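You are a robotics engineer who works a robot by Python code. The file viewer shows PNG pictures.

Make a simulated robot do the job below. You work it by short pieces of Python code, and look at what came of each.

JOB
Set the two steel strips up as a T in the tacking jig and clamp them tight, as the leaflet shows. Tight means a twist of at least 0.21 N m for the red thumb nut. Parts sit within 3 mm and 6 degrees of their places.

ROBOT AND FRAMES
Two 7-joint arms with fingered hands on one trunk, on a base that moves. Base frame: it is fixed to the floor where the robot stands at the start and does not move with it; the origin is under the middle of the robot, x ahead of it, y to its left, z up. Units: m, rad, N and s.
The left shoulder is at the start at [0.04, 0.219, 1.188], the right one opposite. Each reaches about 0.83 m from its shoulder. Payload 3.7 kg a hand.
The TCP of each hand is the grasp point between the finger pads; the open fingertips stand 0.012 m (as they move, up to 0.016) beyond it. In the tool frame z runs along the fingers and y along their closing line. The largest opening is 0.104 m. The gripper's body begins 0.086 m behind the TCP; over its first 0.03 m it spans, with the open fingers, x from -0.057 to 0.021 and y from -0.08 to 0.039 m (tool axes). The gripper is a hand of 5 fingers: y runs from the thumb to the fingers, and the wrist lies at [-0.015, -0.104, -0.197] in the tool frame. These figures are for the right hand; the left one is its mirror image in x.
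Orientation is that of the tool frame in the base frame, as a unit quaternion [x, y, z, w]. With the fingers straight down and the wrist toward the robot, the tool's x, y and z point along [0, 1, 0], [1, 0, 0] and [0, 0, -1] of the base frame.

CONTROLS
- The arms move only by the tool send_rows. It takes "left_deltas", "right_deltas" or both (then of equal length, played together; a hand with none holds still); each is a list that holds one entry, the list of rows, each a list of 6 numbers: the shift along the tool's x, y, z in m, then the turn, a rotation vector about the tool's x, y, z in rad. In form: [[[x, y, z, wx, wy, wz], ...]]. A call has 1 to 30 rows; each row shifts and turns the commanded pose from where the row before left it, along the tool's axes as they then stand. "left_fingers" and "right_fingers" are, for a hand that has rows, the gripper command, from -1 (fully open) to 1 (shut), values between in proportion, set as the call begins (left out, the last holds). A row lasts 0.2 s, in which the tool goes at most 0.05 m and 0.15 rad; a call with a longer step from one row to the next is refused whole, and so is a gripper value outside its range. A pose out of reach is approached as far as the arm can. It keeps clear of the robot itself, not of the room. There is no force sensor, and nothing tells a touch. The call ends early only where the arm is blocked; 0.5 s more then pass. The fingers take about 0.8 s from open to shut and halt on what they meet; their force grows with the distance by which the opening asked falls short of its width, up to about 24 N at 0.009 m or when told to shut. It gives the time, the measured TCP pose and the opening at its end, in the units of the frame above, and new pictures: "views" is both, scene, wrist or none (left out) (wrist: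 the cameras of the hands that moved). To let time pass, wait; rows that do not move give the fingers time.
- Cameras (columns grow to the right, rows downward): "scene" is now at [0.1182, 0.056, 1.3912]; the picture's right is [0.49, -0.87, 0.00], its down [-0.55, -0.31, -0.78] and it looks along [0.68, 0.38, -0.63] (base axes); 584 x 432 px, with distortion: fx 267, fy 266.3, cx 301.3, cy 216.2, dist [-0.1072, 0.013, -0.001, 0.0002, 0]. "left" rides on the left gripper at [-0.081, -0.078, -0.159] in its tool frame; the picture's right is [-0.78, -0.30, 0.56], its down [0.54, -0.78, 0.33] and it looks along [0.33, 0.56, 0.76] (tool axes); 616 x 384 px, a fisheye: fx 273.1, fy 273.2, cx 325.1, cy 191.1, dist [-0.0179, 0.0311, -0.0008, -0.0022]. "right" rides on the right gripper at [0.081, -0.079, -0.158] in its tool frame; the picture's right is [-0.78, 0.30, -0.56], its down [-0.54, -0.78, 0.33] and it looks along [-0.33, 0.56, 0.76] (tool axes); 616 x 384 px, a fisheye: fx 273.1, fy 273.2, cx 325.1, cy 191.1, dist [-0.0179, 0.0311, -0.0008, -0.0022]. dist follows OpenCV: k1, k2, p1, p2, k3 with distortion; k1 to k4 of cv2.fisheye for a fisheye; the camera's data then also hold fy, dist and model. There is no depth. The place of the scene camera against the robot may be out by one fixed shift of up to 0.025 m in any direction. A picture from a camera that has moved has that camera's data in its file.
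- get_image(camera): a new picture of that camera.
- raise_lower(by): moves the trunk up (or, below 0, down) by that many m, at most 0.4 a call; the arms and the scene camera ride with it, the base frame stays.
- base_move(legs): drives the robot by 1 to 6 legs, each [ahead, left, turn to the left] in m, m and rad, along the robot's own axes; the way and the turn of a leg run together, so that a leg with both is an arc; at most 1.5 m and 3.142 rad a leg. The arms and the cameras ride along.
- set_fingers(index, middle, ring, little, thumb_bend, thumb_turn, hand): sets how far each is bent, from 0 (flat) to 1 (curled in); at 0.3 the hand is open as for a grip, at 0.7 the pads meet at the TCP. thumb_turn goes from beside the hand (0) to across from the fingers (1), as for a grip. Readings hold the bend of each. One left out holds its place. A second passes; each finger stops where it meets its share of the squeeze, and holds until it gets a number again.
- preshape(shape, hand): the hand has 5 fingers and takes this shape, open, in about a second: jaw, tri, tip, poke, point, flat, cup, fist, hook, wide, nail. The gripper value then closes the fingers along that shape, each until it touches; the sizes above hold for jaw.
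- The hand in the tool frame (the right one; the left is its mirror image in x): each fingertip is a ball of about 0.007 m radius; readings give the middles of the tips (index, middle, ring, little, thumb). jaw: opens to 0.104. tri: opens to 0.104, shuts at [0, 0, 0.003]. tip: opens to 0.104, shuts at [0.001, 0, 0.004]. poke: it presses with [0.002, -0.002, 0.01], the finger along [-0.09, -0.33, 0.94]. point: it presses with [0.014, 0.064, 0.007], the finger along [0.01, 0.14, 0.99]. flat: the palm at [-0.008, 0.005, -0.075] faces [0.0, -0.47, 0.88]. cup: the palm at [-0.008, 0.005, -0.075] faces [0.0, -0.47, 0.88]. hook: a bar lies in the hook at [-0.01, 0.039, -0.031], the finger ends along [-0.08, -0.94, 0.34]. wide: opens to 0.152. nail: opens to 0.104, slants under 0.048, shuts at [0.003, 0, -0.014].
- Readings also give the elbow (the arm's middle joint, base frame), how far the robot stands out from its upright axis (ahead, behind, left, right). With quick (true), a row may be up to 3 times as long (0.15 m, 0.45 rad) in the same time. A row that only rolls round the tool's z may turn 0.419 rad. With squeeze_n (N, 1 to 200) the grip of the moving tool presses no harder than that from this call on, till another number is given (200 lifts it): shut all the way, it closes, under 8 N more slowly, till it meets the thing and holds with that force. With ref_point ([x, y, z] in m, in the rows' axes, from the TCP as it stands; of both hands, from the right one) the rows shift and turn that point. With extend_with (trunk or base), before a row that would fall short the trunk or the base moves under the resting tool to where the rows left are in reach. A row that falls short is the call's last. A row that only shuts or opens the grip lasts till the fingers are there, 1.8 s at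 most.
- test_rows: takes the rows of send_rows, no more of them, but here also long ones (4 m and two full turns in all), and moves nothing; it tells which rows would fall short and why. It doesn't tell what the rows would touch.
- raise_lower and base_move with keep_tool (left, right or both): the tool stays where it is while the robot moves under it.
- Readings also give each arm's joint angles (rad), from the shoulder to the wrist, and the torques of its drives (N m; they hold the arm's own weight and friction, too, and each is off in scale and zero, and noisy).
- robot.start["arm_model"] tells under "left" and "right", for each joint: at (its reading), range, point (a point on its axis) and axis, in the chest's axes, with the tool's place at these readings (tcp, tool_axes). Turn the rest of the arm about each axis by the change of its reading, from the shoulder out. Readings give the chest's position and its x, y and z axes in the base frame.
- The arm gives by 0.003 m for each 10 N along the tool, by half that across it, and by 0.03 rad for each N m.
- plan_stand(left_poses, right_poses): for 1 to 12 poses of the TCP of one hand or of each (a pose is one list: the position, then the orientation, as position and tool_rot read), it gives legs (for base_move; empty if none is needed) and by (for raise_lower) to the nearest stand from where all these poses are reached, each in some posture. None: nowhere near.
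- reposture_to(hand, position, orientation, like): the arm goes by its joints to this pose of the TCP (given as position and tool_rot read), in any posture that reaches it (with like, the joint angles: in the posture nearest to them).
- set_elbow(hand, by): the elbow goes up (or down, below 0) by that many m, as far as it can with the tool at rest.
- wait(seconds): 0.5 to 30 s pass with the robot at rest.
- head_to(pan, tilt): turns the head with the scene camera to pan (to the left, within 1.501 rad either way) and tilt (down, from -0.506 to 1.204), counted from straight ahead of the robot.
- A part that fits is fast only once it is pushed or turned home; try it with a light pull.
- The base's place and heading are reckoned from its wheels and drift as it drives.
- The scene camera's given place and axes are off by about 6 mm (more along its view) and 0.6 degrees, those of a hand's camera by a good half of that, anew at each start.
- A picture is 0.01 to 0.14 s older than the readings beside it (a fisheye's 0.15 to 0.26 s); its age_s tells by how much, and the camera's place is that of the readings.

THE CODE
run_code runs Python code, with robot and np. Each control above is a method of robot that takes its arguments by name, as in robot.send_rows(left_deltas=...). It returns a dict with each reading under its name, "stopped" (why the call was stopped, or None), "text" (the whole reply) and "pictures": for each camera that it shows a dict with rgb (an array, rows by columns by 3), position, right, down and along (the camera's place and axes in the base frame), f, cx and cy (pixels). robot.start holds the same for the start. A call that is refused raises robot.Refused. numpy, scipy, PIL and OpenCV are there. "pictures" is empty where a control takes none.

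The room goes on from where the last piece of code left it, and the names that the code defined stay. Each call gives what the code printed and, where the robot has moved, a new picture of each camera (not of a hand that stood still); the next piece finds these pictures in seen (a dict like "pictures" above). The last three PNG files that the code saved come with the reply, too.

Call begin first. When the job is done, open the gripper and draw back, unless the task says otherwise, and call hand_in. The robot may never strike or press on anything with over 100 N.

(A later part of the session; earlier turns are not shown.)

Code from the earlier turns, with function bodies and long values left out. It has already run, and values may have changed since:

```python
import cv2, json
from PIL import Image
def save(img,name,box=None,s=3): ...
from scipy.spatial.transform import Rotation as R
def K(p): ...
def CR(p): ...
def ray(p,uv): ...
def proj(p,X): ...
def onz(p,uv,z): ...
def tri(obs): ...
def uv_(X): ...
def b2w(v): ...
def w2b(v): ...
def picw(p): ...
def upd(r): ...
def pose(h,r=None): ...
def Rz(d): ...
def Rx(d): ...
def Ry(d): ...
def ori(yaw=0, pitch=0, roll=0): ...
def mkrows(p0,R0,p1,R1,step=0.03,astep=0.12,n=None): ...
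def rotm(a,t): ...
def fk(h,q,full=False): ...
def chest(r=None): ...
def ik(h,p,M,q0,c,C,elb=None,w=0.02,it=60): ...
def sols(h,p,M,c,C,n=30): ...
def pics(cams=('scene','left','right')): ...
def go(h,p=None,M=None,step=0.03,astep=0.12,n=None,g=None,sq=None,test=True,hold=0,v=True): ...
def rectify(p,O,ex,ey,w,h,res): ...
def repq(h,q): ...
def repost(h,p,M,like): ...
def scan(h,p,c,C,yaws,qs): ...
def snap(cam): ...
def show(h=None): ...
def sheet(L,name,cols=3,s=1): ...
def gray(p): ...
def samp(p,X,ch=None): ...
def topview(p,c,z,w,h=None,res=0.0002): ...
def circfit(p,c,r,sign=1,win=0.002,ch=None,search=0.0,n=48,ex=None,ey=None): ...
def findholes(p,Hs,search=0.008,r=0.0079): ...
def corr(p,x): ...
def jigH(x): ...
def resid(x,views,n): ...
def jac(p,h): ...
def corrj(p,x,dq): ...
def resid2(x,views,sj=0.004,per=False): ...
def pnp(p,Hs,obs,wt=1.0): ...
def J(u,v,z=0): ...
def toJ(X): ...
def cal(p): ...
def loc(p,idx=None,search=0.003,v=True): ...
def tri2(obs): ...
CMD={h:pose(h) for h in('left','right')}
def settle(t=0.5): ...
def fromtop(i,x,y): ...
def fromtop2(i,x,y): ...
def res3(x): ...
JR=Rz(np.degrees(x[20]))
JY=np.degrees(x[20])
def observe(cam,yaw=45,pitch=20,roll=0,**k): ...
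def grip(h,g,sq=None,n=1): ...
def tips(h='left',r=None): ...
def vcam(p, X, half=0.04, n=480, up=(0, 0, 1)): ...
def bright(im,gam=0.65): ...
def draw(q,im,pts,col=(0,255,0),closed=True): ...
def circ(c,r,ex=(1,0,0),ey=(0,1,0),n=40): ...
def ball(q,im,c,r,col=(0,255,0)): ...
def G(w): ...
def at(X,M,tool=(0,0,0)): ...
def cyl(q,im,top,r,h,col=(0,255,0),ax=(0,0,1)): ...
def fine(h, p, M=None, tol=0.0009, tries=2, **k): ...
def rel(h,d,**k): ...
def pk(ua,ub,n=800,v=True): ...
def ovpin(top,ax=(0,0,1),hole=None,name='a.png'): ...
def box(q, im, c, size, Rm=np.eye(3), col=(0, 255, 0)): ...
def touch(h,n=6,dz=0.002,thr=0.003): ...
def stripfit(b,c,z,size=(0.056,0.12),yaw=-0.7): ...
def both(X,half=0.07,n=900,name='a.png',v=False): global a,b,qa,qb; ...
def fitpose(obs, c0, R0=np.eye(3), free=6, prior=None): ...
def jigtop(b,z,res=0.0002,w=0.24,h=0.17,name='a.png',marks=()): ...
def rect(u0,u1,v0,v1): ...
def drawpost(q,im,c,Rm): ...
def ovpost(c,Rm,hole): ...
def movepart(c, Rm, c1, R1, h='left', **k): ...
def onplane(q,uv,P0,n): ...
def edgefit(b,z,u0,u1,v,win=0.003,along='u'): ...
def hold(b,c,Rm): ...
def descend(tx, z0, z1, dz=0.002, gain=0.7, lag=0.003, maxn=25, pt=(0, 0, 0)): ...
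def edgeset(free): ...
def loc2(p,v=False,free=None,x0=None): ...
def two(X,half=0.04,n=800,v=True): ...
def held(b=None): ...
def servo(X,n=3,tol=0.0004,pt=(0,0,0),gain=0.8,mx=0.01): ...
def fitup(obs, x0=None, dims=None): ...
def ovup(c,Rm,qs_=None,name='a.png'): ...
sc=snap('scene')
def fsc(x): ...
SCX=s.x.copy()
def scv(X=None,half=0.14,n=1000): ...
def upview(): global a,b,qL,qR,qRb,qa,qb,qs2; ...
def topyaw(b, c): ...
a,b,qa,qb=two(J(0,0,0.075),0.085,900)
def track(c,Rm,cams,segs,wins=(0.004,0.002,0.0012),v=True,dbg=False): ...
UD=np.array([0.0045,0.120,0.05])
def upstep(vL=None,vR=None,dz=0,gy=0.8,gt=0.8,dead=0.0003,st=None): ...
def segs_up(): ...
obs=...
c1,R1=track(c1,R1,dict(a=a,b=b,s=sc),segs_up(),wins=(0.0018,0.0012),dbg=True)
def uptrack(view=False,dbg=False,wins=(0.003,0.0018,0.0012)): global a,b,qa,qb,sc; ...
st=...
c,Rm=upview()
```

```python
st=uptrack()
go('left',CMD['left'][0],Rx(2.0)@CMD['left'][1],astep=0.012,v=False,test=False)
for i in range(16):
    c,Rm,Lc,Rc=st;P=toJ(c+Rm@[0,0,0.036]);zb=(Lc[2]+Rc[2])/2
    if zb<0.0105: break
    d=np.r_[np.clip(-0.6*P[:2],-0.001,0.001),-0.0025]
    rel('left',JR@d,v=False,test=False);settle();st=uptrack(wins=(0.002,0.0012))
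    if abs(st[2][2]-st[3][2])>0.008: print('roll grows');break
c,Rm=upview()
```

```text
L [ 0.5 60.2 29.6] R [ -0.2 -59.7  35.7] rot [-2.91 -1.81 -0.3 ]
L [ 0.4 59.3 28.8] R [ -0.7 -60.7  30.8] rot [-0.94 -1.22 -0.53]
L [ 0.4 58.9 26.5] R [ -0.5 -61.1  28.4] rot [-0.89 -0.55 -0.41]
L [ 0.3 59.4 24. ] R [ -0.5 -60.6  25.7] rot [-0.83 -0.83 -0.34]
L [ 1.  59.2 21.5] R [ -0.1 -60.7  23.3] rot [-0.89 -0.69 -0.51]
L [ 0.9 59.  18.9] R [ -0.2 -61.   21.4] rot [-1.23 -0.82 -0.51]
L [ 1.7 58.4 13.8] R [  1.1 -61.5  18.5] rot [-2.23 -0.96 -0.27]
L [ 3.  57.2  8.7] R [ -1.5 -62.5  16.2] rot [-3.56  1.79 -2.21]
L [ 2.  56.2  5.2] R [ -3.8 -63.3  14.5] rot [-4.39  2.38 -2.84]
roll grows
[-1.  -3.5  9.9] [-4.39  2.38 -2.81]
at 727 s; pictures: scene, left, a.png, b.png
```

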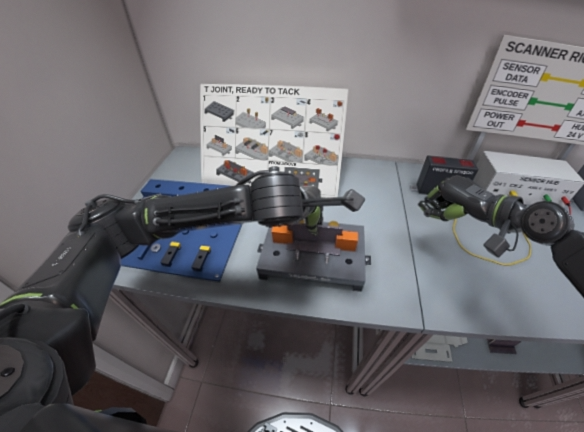

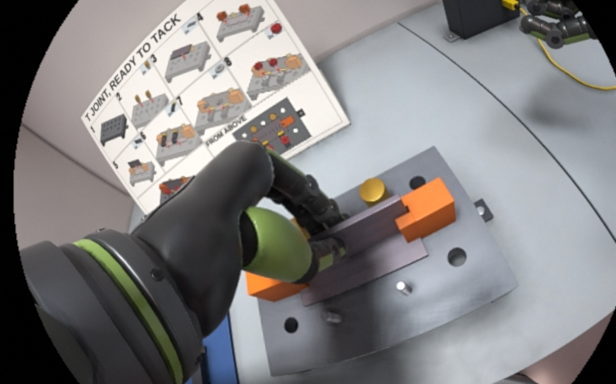

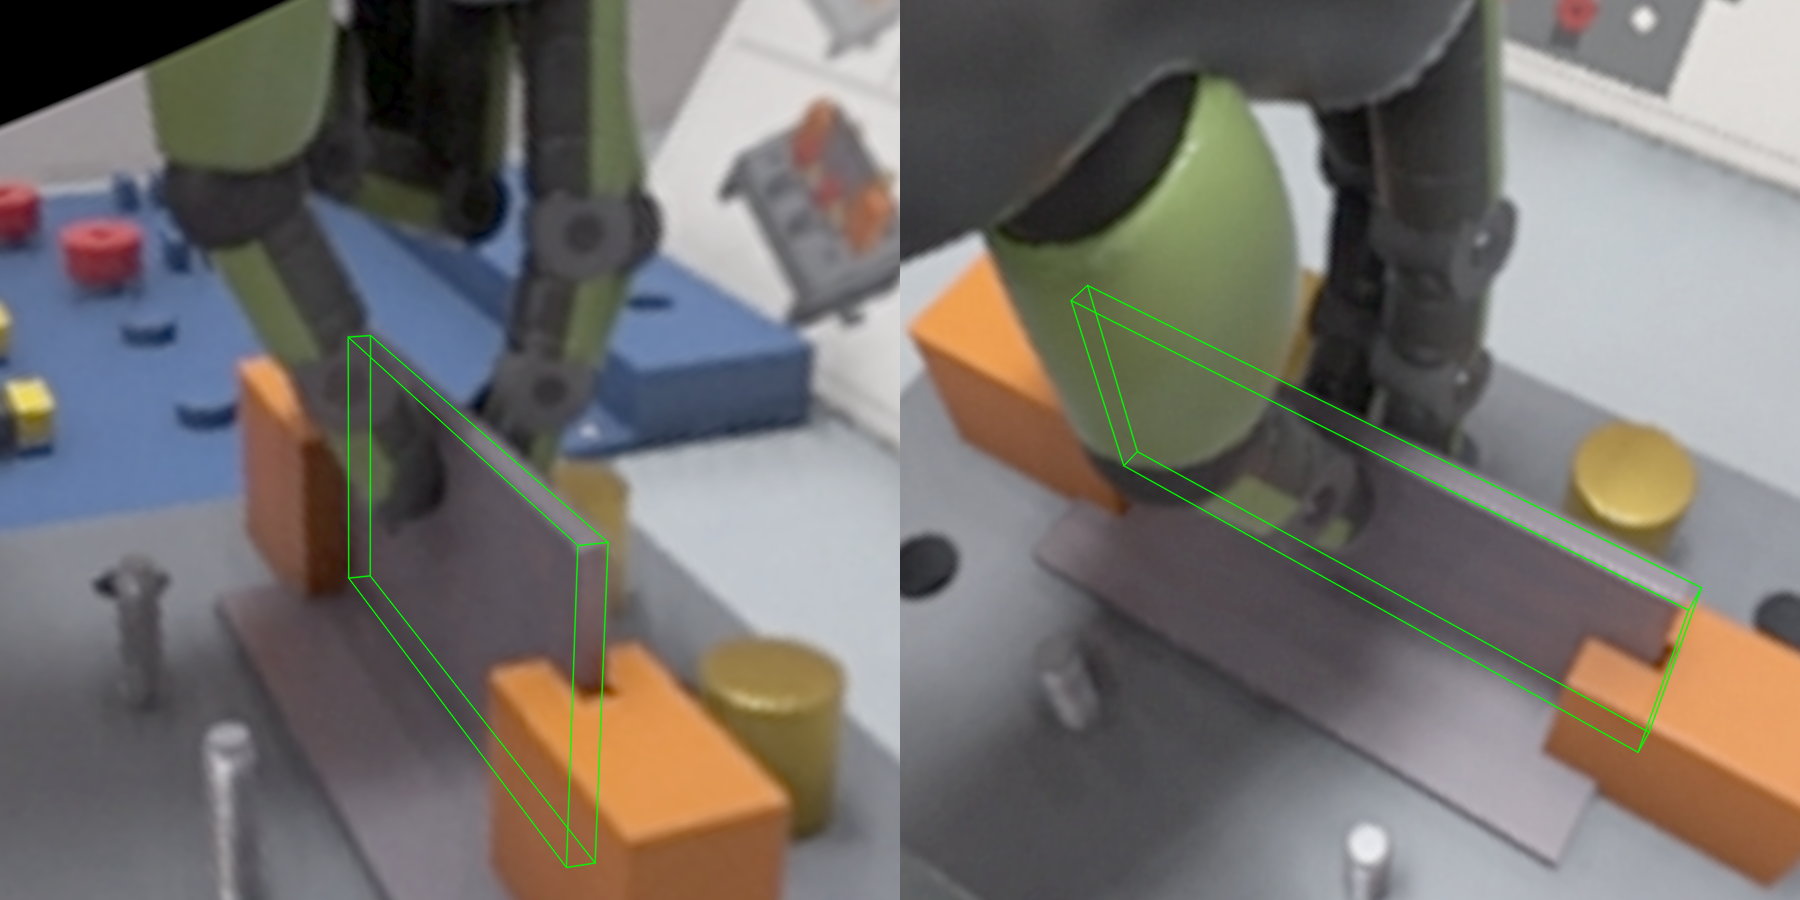

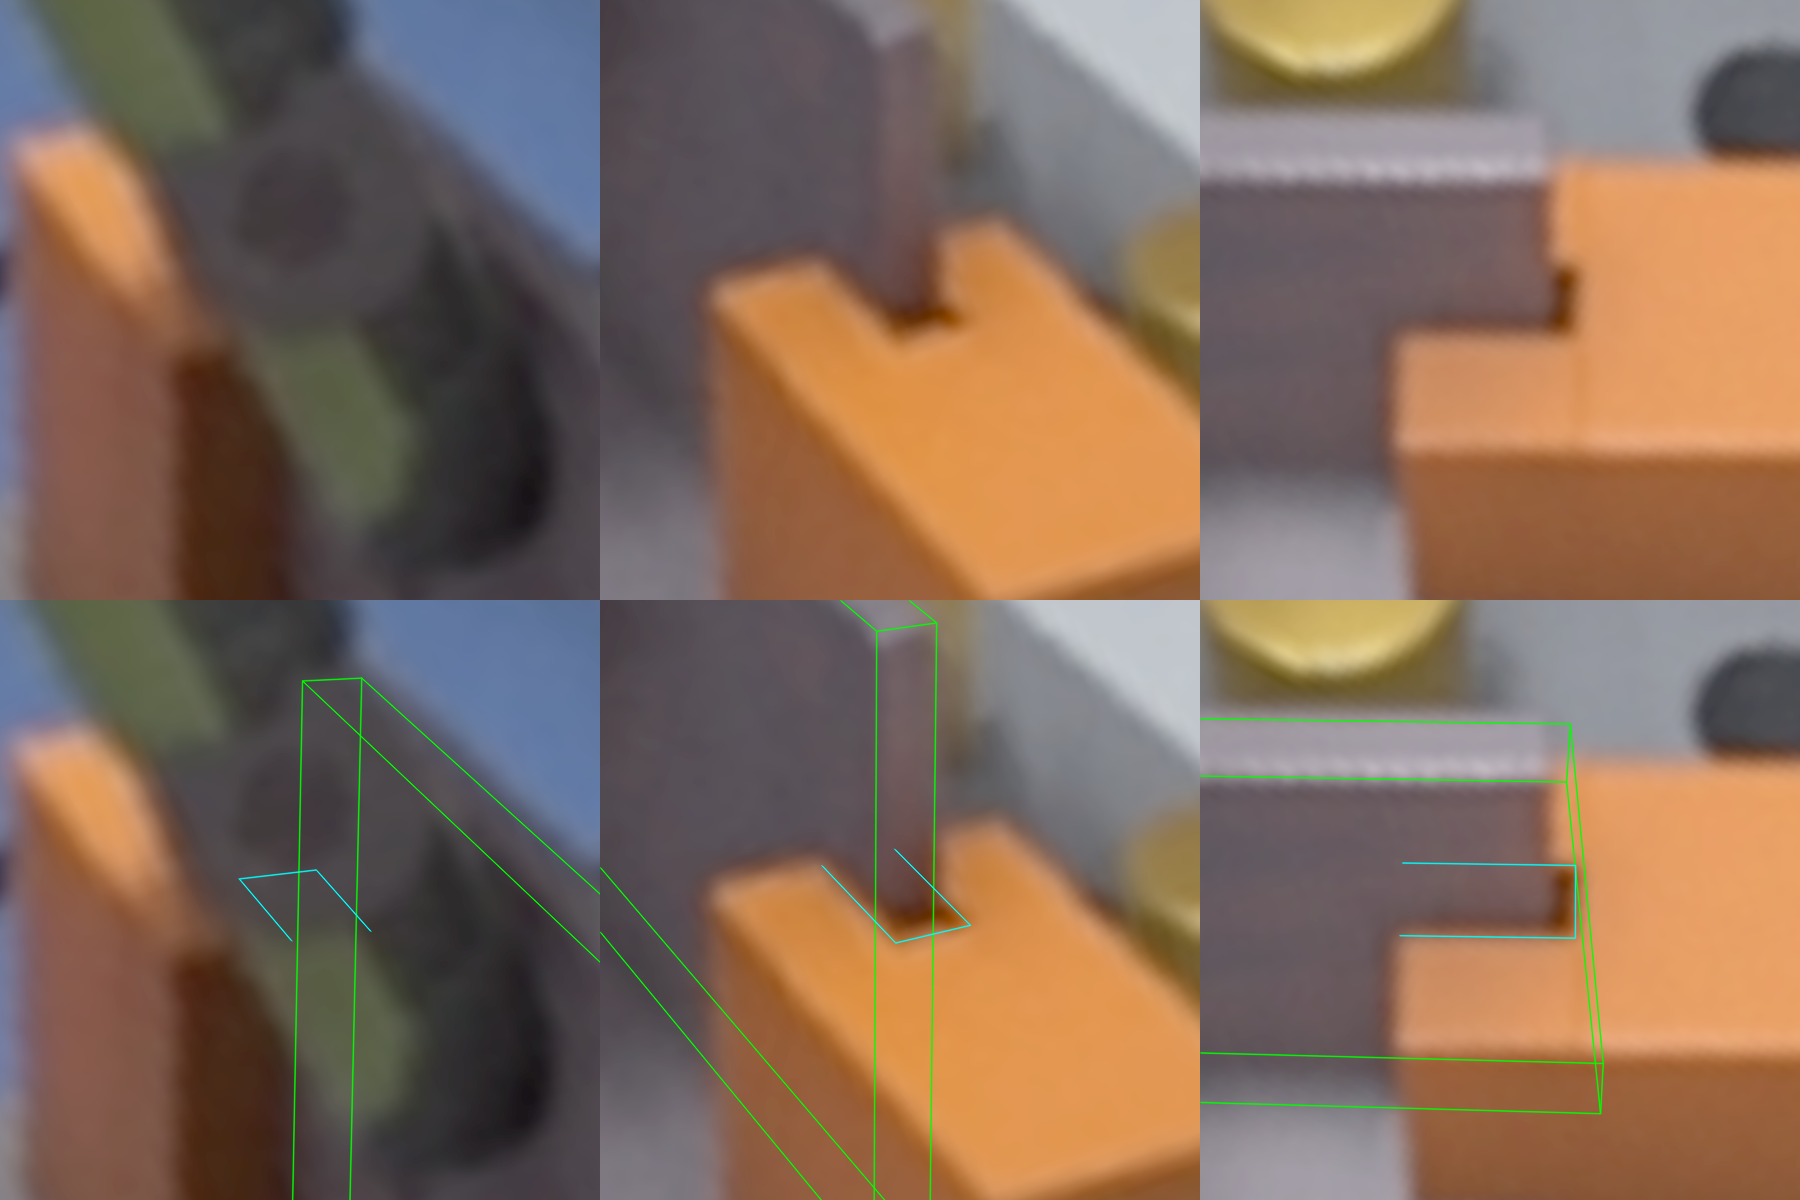

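```python
X=pk((577,546),(1682,603),900)
p0=pose('left')[0];print(np.round(toJ(p0)*1000,1))
rel('left',JR@np.array([0.0003,-0.001,-0.003]),step=0.001,v=False,test=False);settle()
for i in range(4):
    rel('left',[0,0,-0.002],step=0.001,v=False,test=False);settle();b=loc2(snap('left'));print(np.round(toJ(pose('left')[0])*1000,1),np.round(toJ(held(b)[0])*1000,1))
a,b,qa,qb=two(J(0,0,0.04),0.075,900,v=False);sheet([bright(qa['rgb']),bright(qb['rgb'])],'a.png',2)
Image.fromarray(bright(scv()['rgb'])).save('c.png')
```

```text
[ -3.2 -58.2  63.8] [[1.3, -0.8], [-0.8, 1.2]]
[-2.   2.2 52.8]
[-1.7  0.2 47.2] [-0.7 -4.2  4.2]
[-1.1  0.8 45.8] [-0.8 -4.5  1.8]
[-0.9  0.8 45.3] [-0.6 -4.4  1.6]
[-0.6 -0.9 42.9] [-0.6 -4.4  1.3]
at 733 s; pictures: scene, left, a.png, c.png
```

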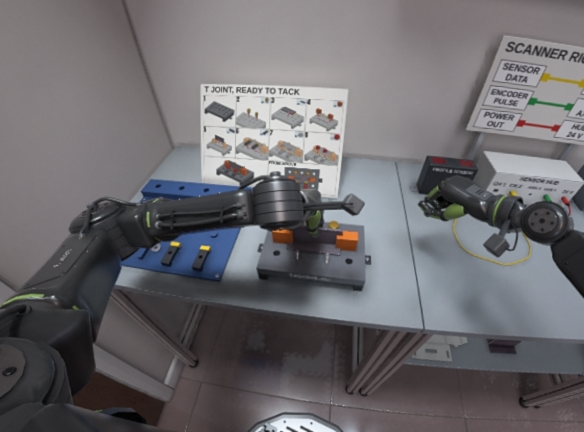

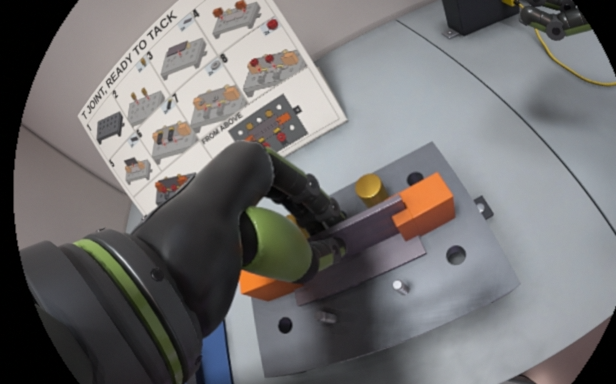

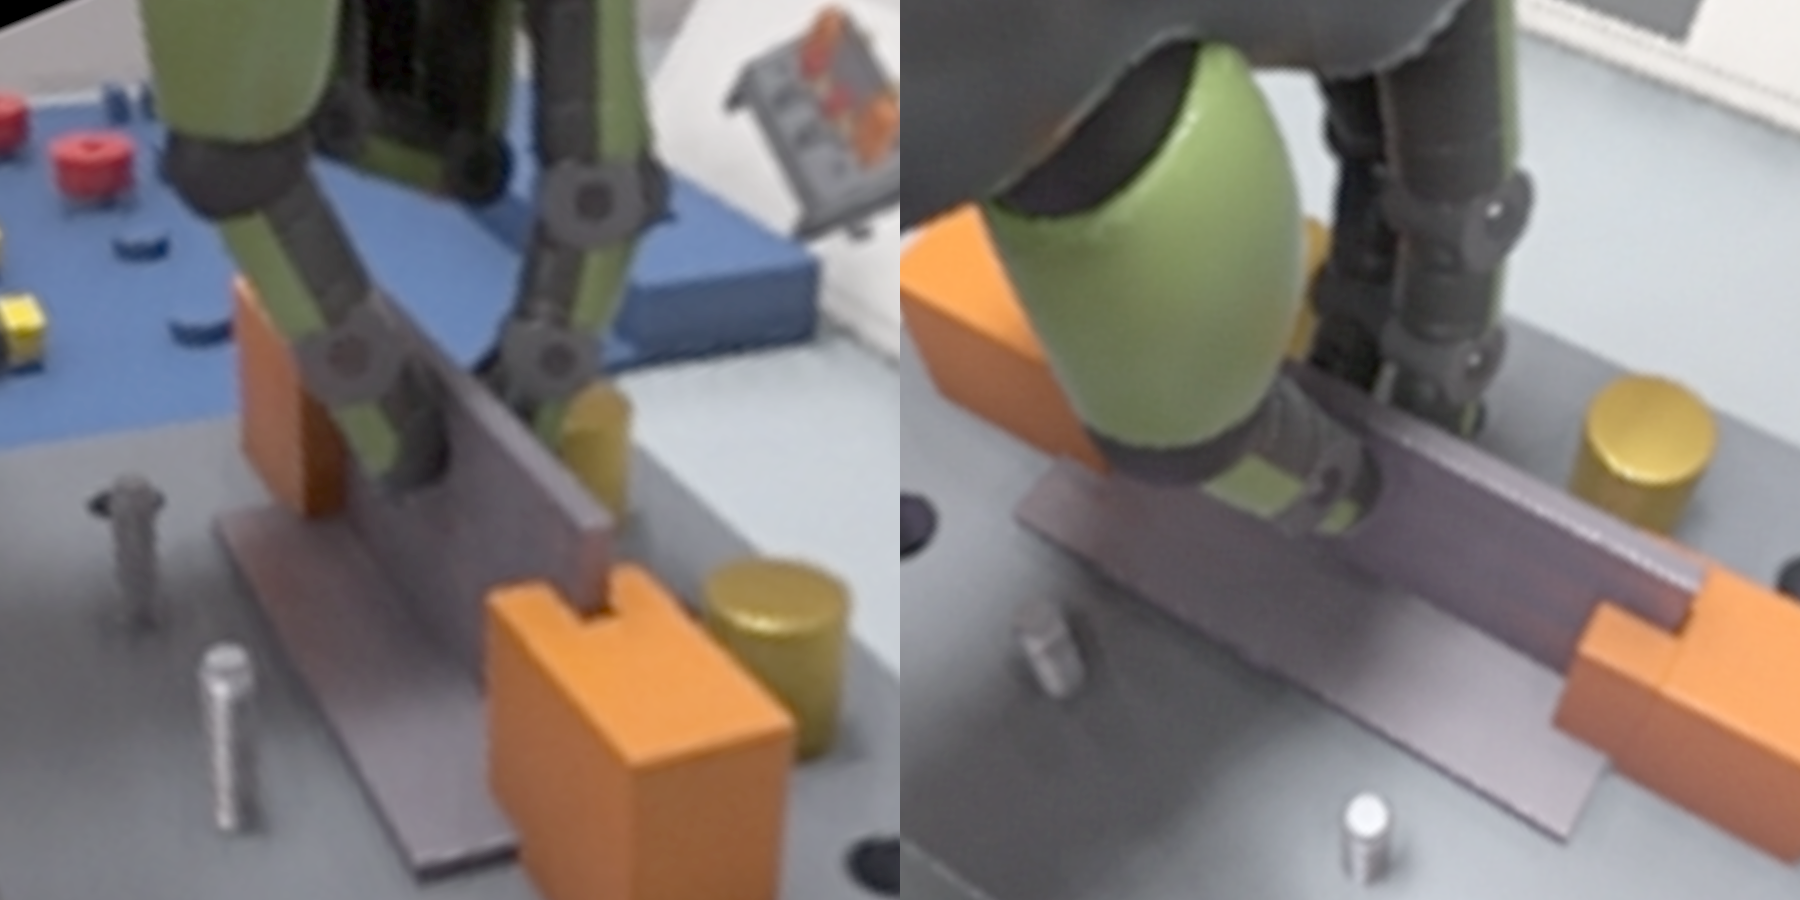

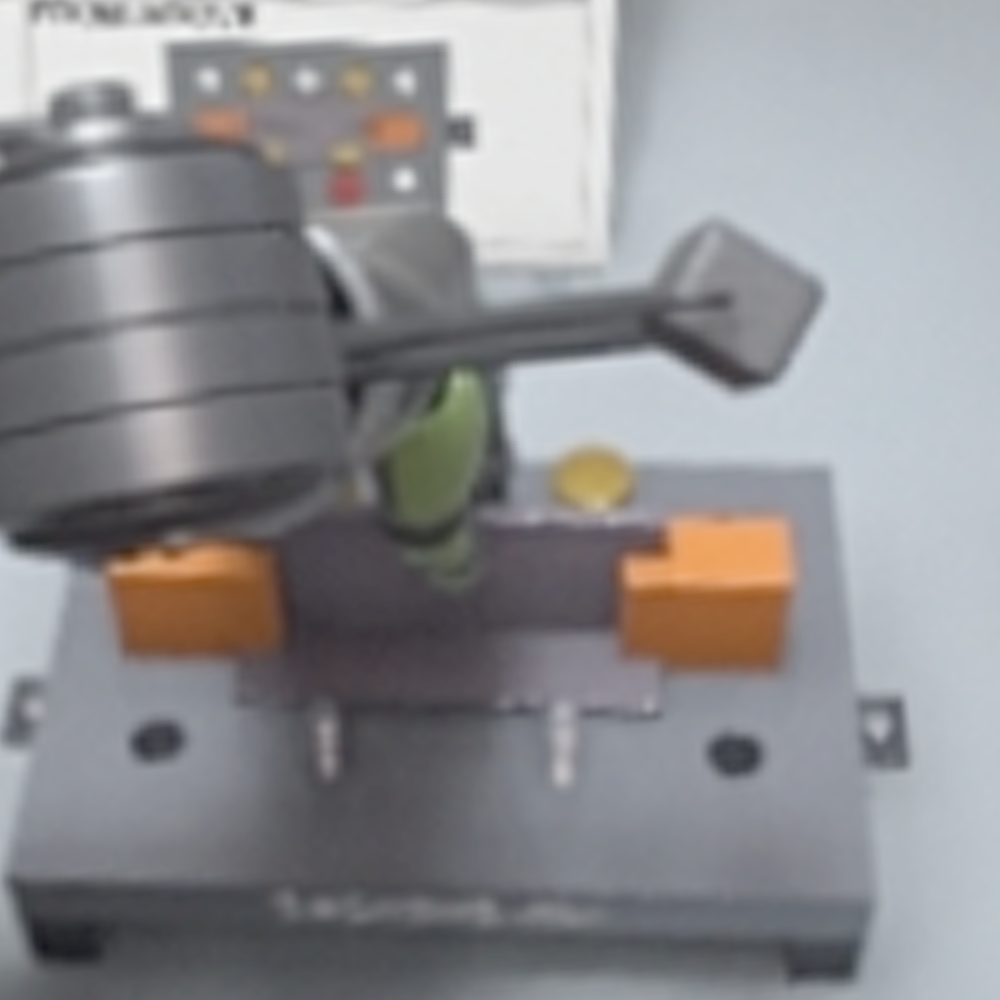

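```python
X=pk((583,530),(1693,598),900)
rel('left',[0,0,0.002],v=False,test=False);grip('left',G(0.028));rel('left',[0,0,0.05],step=0.012,v=False)
go('left',J(0.03,0.11,0.095),ori(JY));settle()
a,b,qa,qb=two(J(0,0,0.03),0.085,900)
ims=[]
for q in (qa,qb):
    im=bright(q['rgb']);box(q,im,J(0,0,0.054),UD,JR);box(q,im,J(0,0,0.004),(0.056,0.12,0.004),JR,(0,255,255));ims.append(im)
sheet(ims,'a.png',2)
jigtop(b,0.054,res=0.00015,w=0.22,h=0.08,name='b.png',marks=[rect(-.00225,.00225,-.06,.06)])
```

```text
[ -3.4 -59.4  54. ] [[-2.0, 1.2], [1.3, -1.9]]
l p [ 0.7347 -0.0871  1.0018] err [ 3.9  1.7 -0.5] [ 0.1  0.1 -0.1] w 0.0288 q [ 1.14  1.02 -0.99  2.05  0.86 -1.6   1.13] elb [0.52 0.19 1.12]
right inliers 80 of 128 [ 6.   1.8 -0.6 -3.6  1.   0.9]
left inliers 112 of 194 [-0.1  0.4  0.5 -1.  -1.7 -1.6]
at 738 s; pictures: scene, left, a.png, b.png
```

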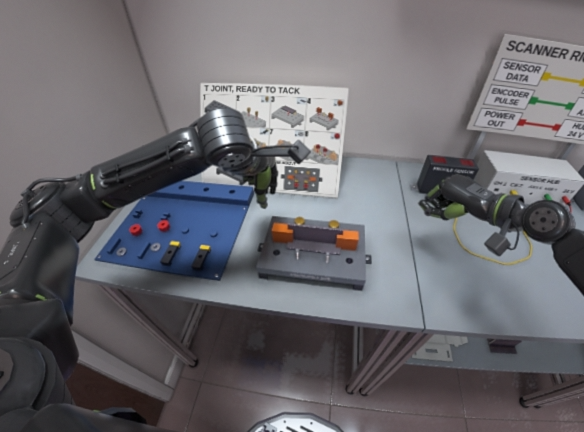

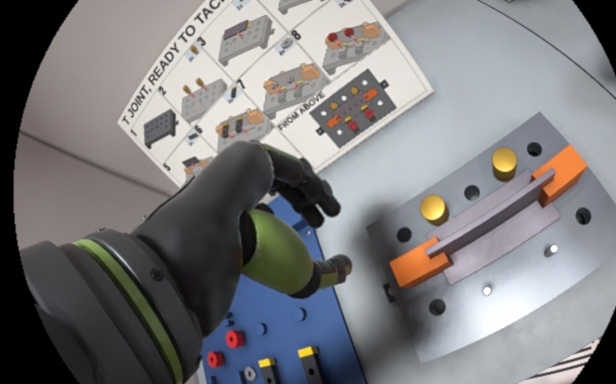

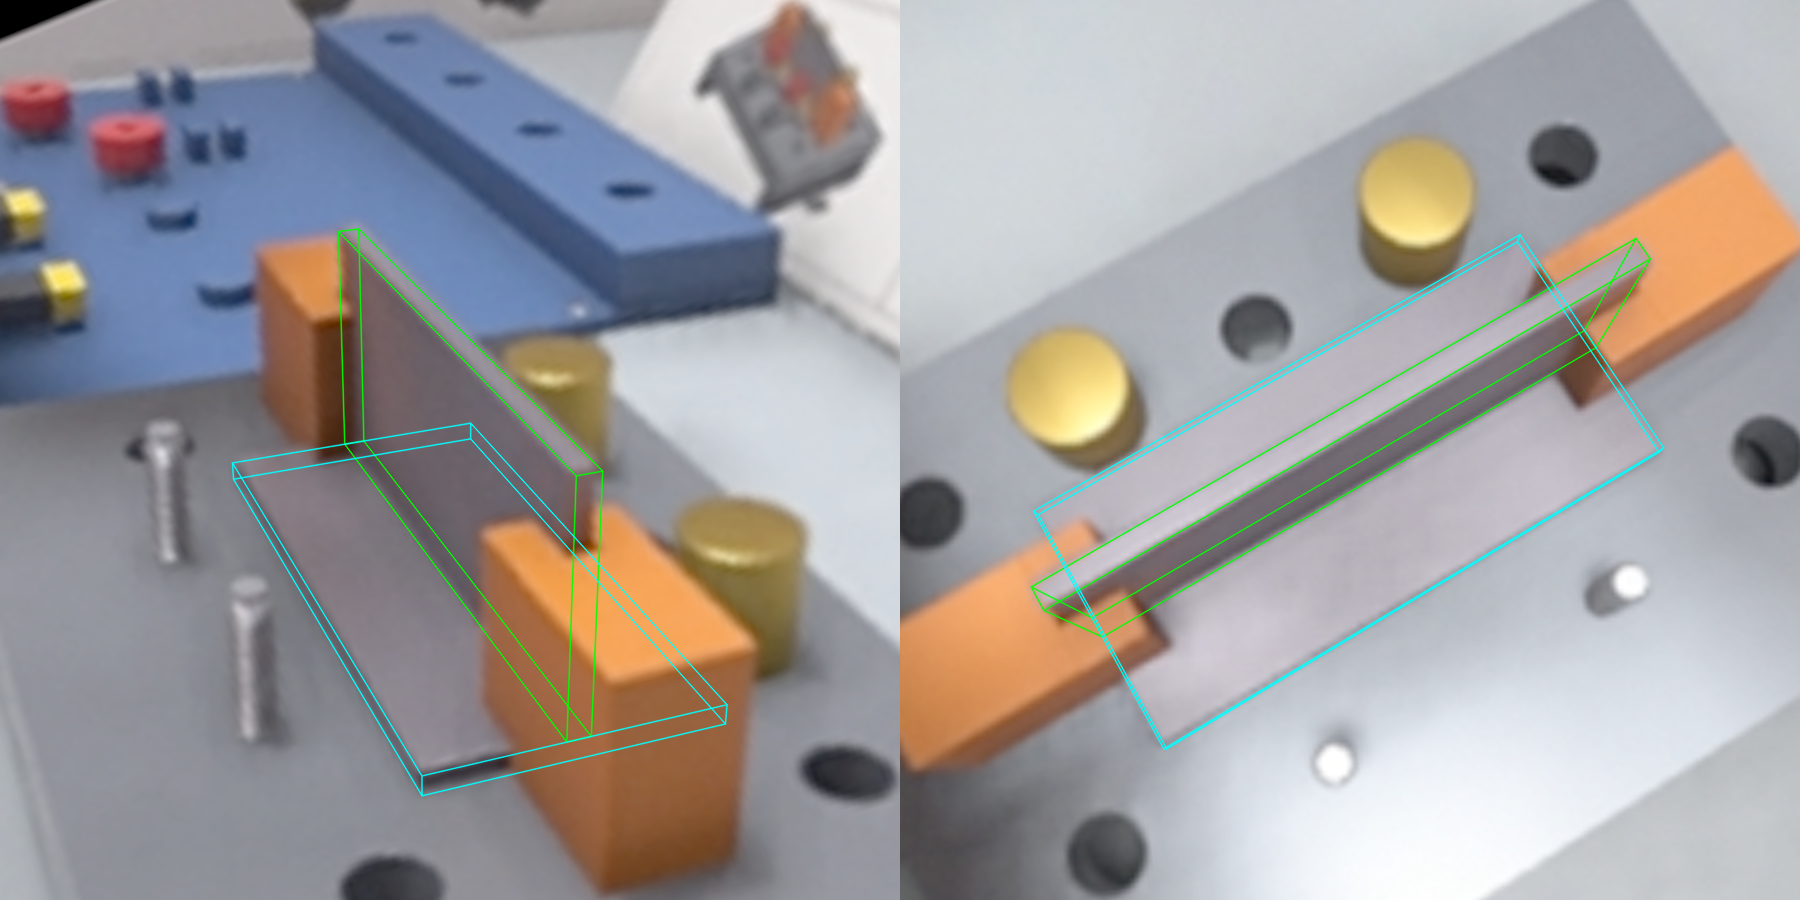

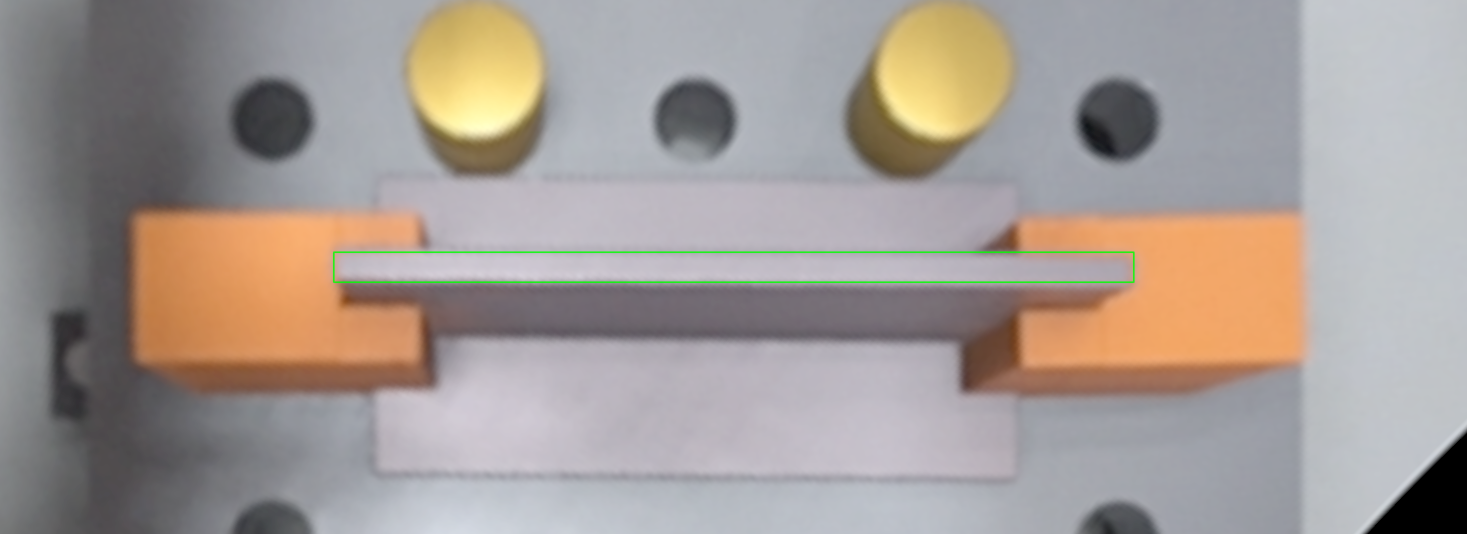

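```python
lf=vcam(b,np.array([0.97,-0.13,0.97]),0.13,1000);Image.fromarray(bright(lf['rgb'])).save('c.png')
go('left',[0.70,0.10,1.0],ori(JY));go('left',[0.70,0.15,0.945],ori(JY));settle();v1=cal(snap('left'))
CC=np.array([0.644,0.10,0.88])
a=loc2(snap('right'));qa=vcam(a,CC,0.075,900);q1=vcam(v1,CC,0.075,900)
sheet([bright(q1['rgb']),bright(qa['rgb'])],'a.png',2)
Image.fromarray(bright(topview(v1,(0.645,0.10),0.884,0.14,0.09,0.0001))).save('b.png')
```

```text
l p [0.7039 0.101  1.0002] err [3.9 1.  0.2] [ 0.1  0.1 -0.1] w 0.0288 q [ 0.98  1.68 -0.97  2.09  1.16 -1.08  0.83] elb [0.36 0.3  1.21]
l p [0.7029 0.1516 0.9457] err [2.9 1.6 0.7] [ 0.1  0.1 -0.1] w 0.0288 q [ 0.88  1.76 -1.12  1.99  1.14 -0.79  0.78] elb [0.35 0.3  1.22]
at 742 s; pictures: scene, left, c.png, a.png, b.png
```

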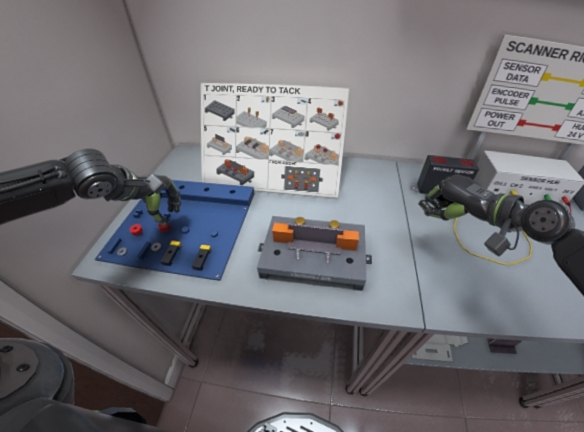

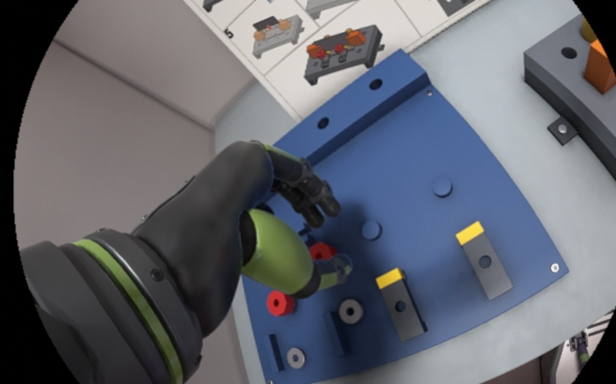

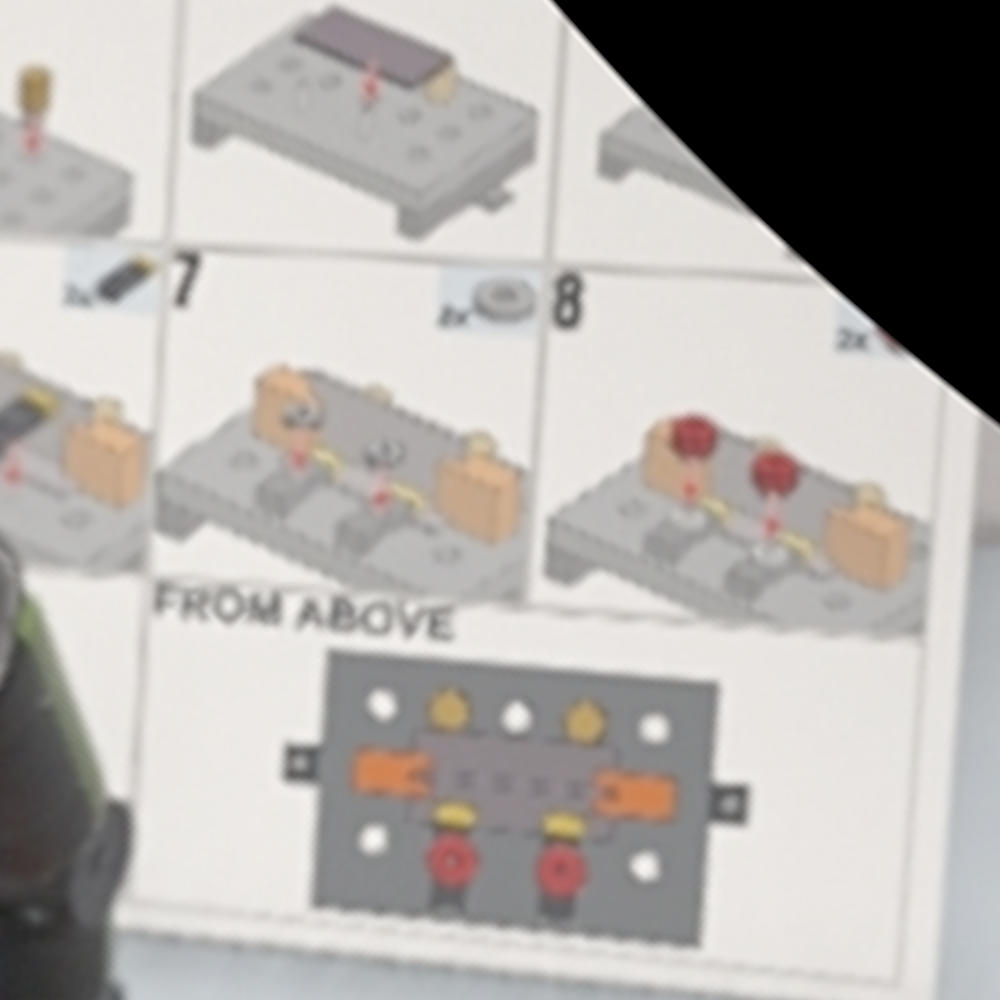

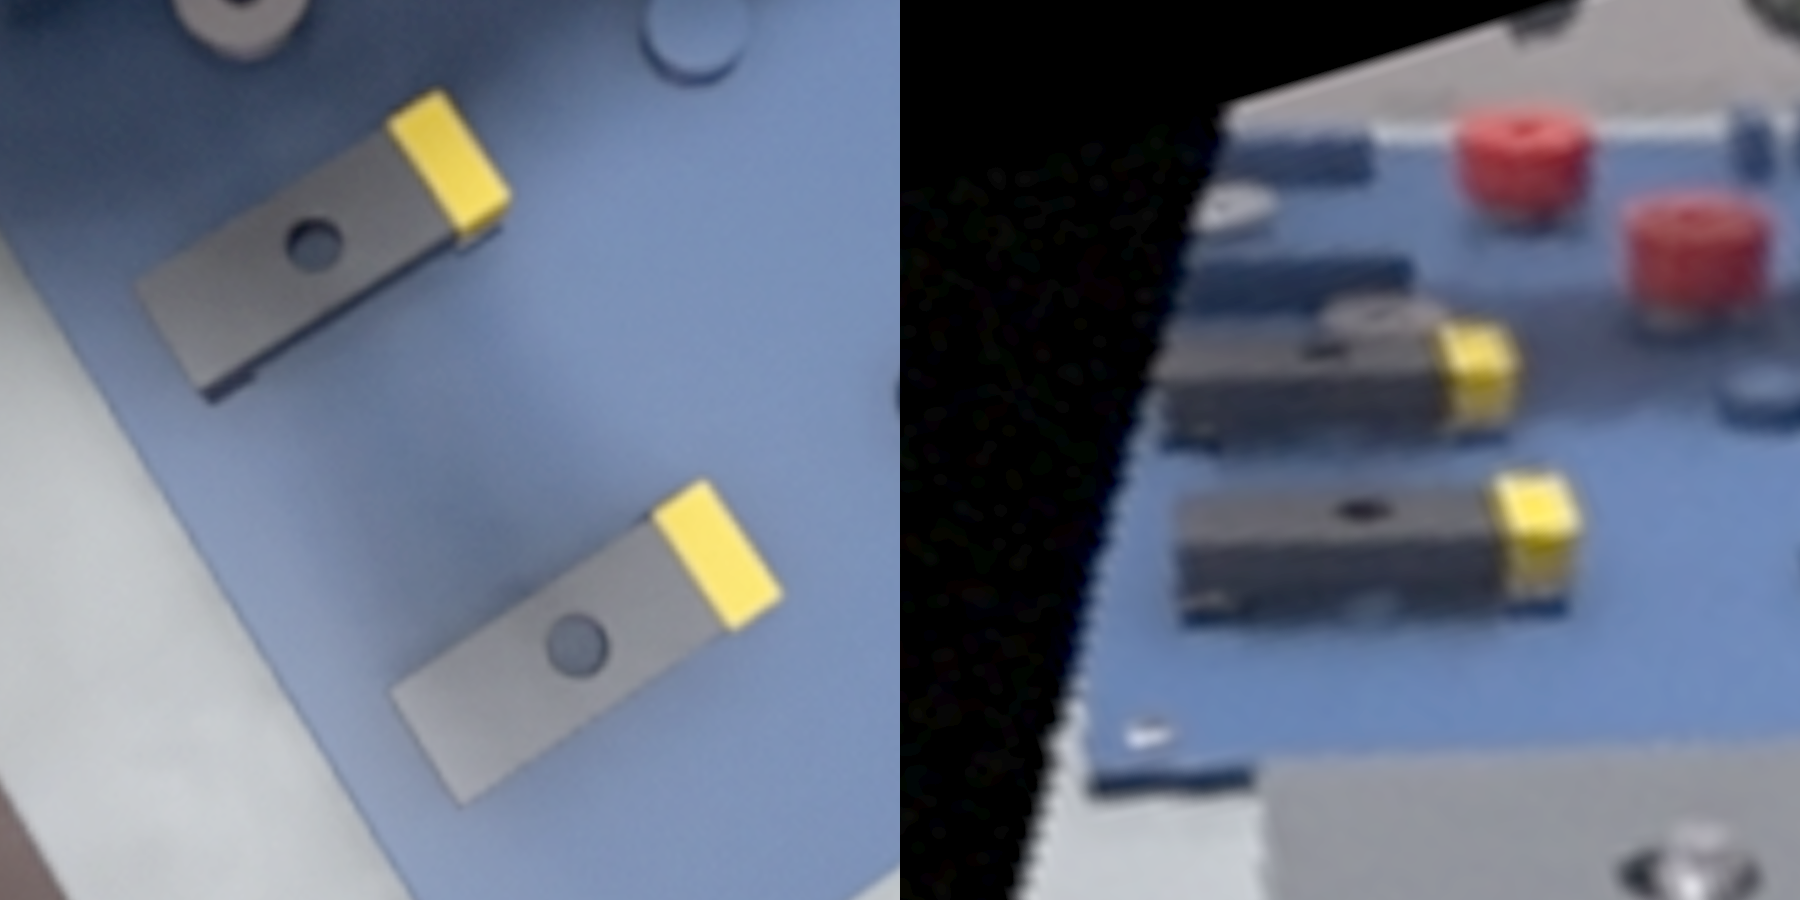

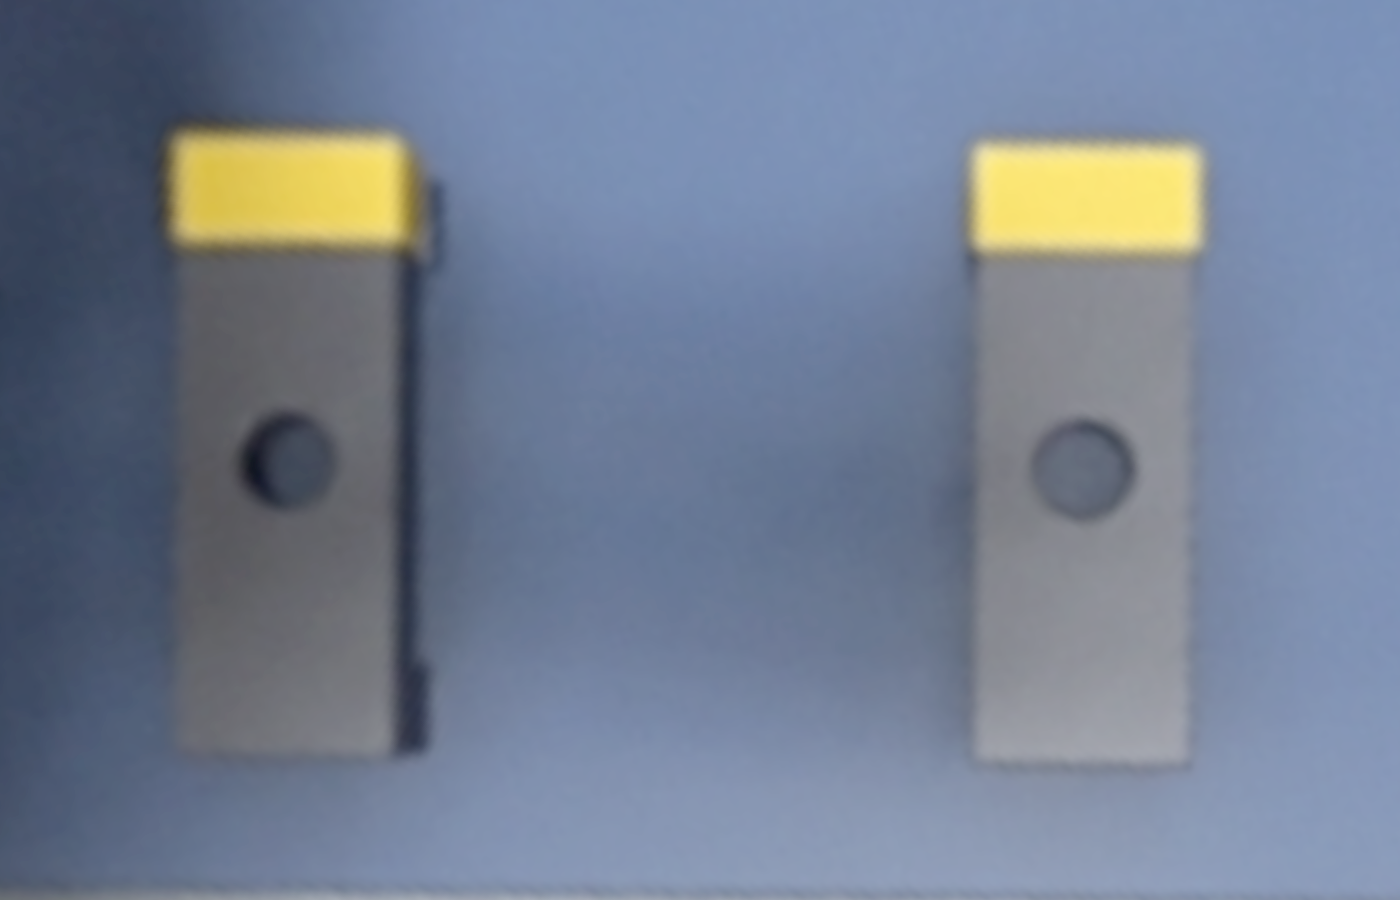

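```python
rel('left',[0,0,0.06],v=False);grip('left',G(0.022))
go('left',[0.66,0.0,1.02],ori(-45));go('left',J(-0.048,0.032,0.10),ori(JY-90));fine('left',J(-0.048,0.032,0.06),ori(JY-90))
r=settle();print(np.round(np.array(r['left_fingertips'])*1000,1))
a,b,qa,qb=two(J(-0.03,0.032,0.07),0.09,900)
p,M=pose('left')
ims=[]
for q in(qa,qb):
    im=bright(q['rgb'])
    draw(q,im,[p+M@np.array([0.0457,y,z]) for y,z in[(0.04,0.0135),(0.04,-0.0405),(-0.04,-0.0405),(-0.04,0.0135)]],(0,255,0))
    ims.append(im)
sheet(ims,'a.png',2)
qs2=vcam(sc,J(-0.03,0.032,0.07),0.12,800) if False else None
```

```text
l p [0.6651 0.0027 1.0206] err [5.1 2.7 0.6] [0.1 0.1 0.1] w 0.0231 q [ 0.97  1.59 -0.86  2.12  1.6  -1.02  0.05] elb [0.39 0.29 1.19]
l p [ 0.6557 -0.1656  1.0078] err [3.7 0.4 0.5] [ 0.1  0.3 -0.2] w 0.0231 q [ 1.15  0.98 -0.95  1.88  1.72 -1.31 -0.47] elb [0.53 0.18 1.12]
l at [ 0.6527 -0.1648  0.9678] err [0.7 1.2 0.5] bias [-2.9  0.   0.2] w 0.0231
[[ -9.3  18.3   3.8]
 [  9.5  18.4   4.2]
 [ 25.7  -7.6 -54.2]
 [ 36.5  -8.4 -61.9]
 [  0.3 -19.1   2. ]]
right inliers 89 of 132 [ 6.1  1.7 -0.8 -3.7  1.7 -0. ]
left inliers 78 of 122 [-0.5  0.7  0.6  0.8 -1.1 -2. ]
at 752 s; pictures: scene, left, a.png
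```

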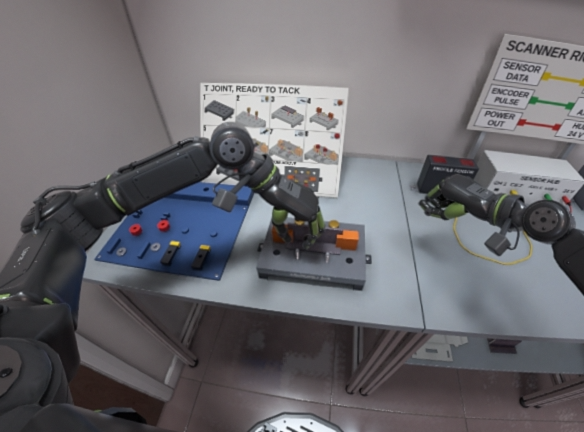

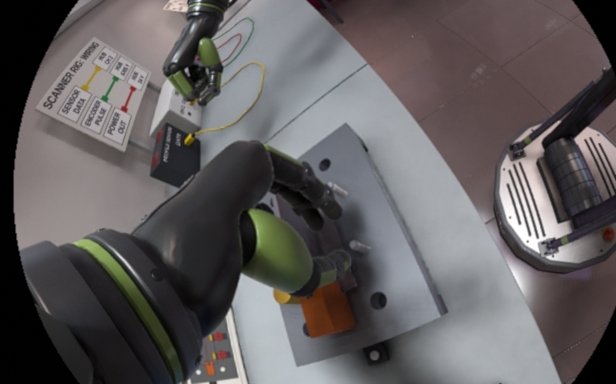

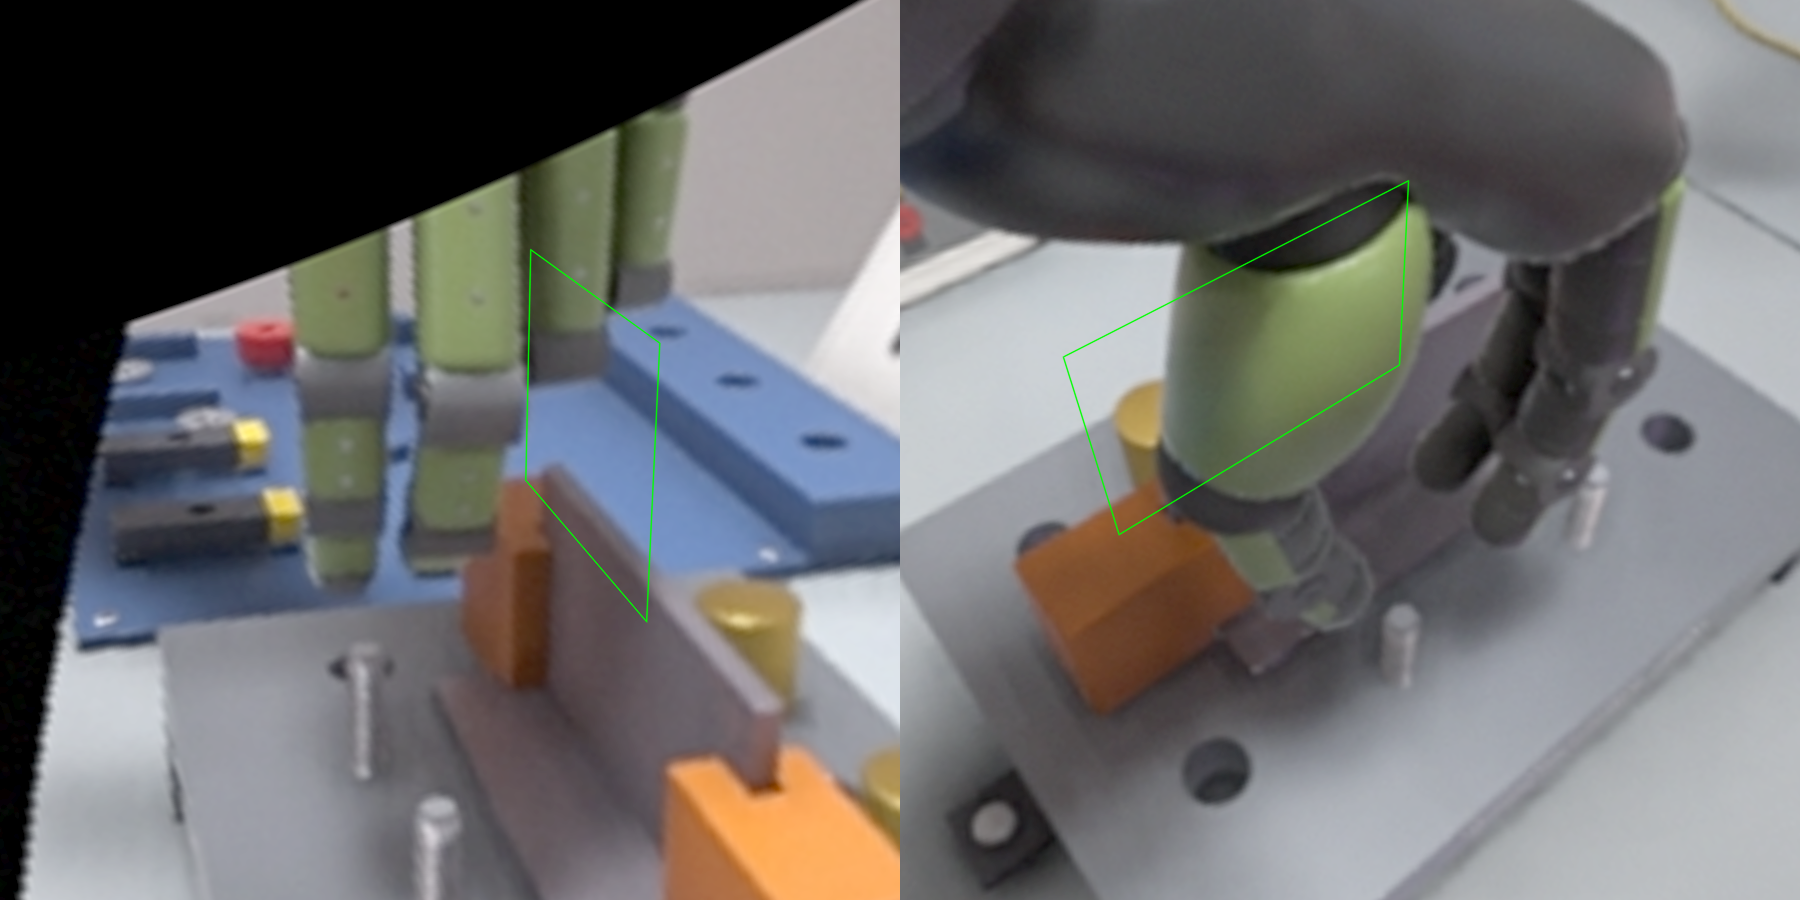

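```python
def Mcl(yaw): return Rz(yaw)@Ry(-4)@ori(-90)
print(Mcl(0))
C1=np.array([0.6431,0.0619,0.884]);C2=np.array([0.644,0.1414,0.8836])
rel('left',[0,0,0.03],v=False);grip('left',G(0.036))
go('left',[C1[0],C1[1],0.99],Mcl(-0.5));fine('left',[C1[0],C1[1],0.905],Mcl(-0.5))
settle();b=cal(snap('left'))
im=bright(topview(b,C1[:2],0.884,0.08,0.09,0.0001))
cv2.circle(im,(400,450),50,(0,255,0),1);cv2.rectangle(im,(290,125),(510,745),(0,255,0),1)
Image.fromarray(im).save('b.png')
```

```text
[[ 0.9976  0.      0.0698]
 [ 0.     -1.      0.    ]
 [ 0.0698  0.     -0.9976]]
l p [0.6457 0.0629 0.99  ] err [2.6 1.  0. ] [-0.4  0.2 -0.2] w 0.0363 q [ 0.83  1.62 -0.85  1.81  2.18 -1.2  -1.23] elb [0.38 0.29 1.2 ]
l at [0.6441 0.061  0.9054] err [ 1.  -0.9  0.4] bias [-3.1 -2.2  0.8] w 0.0363
at 759 s; pictures: scene, left, b.png
```

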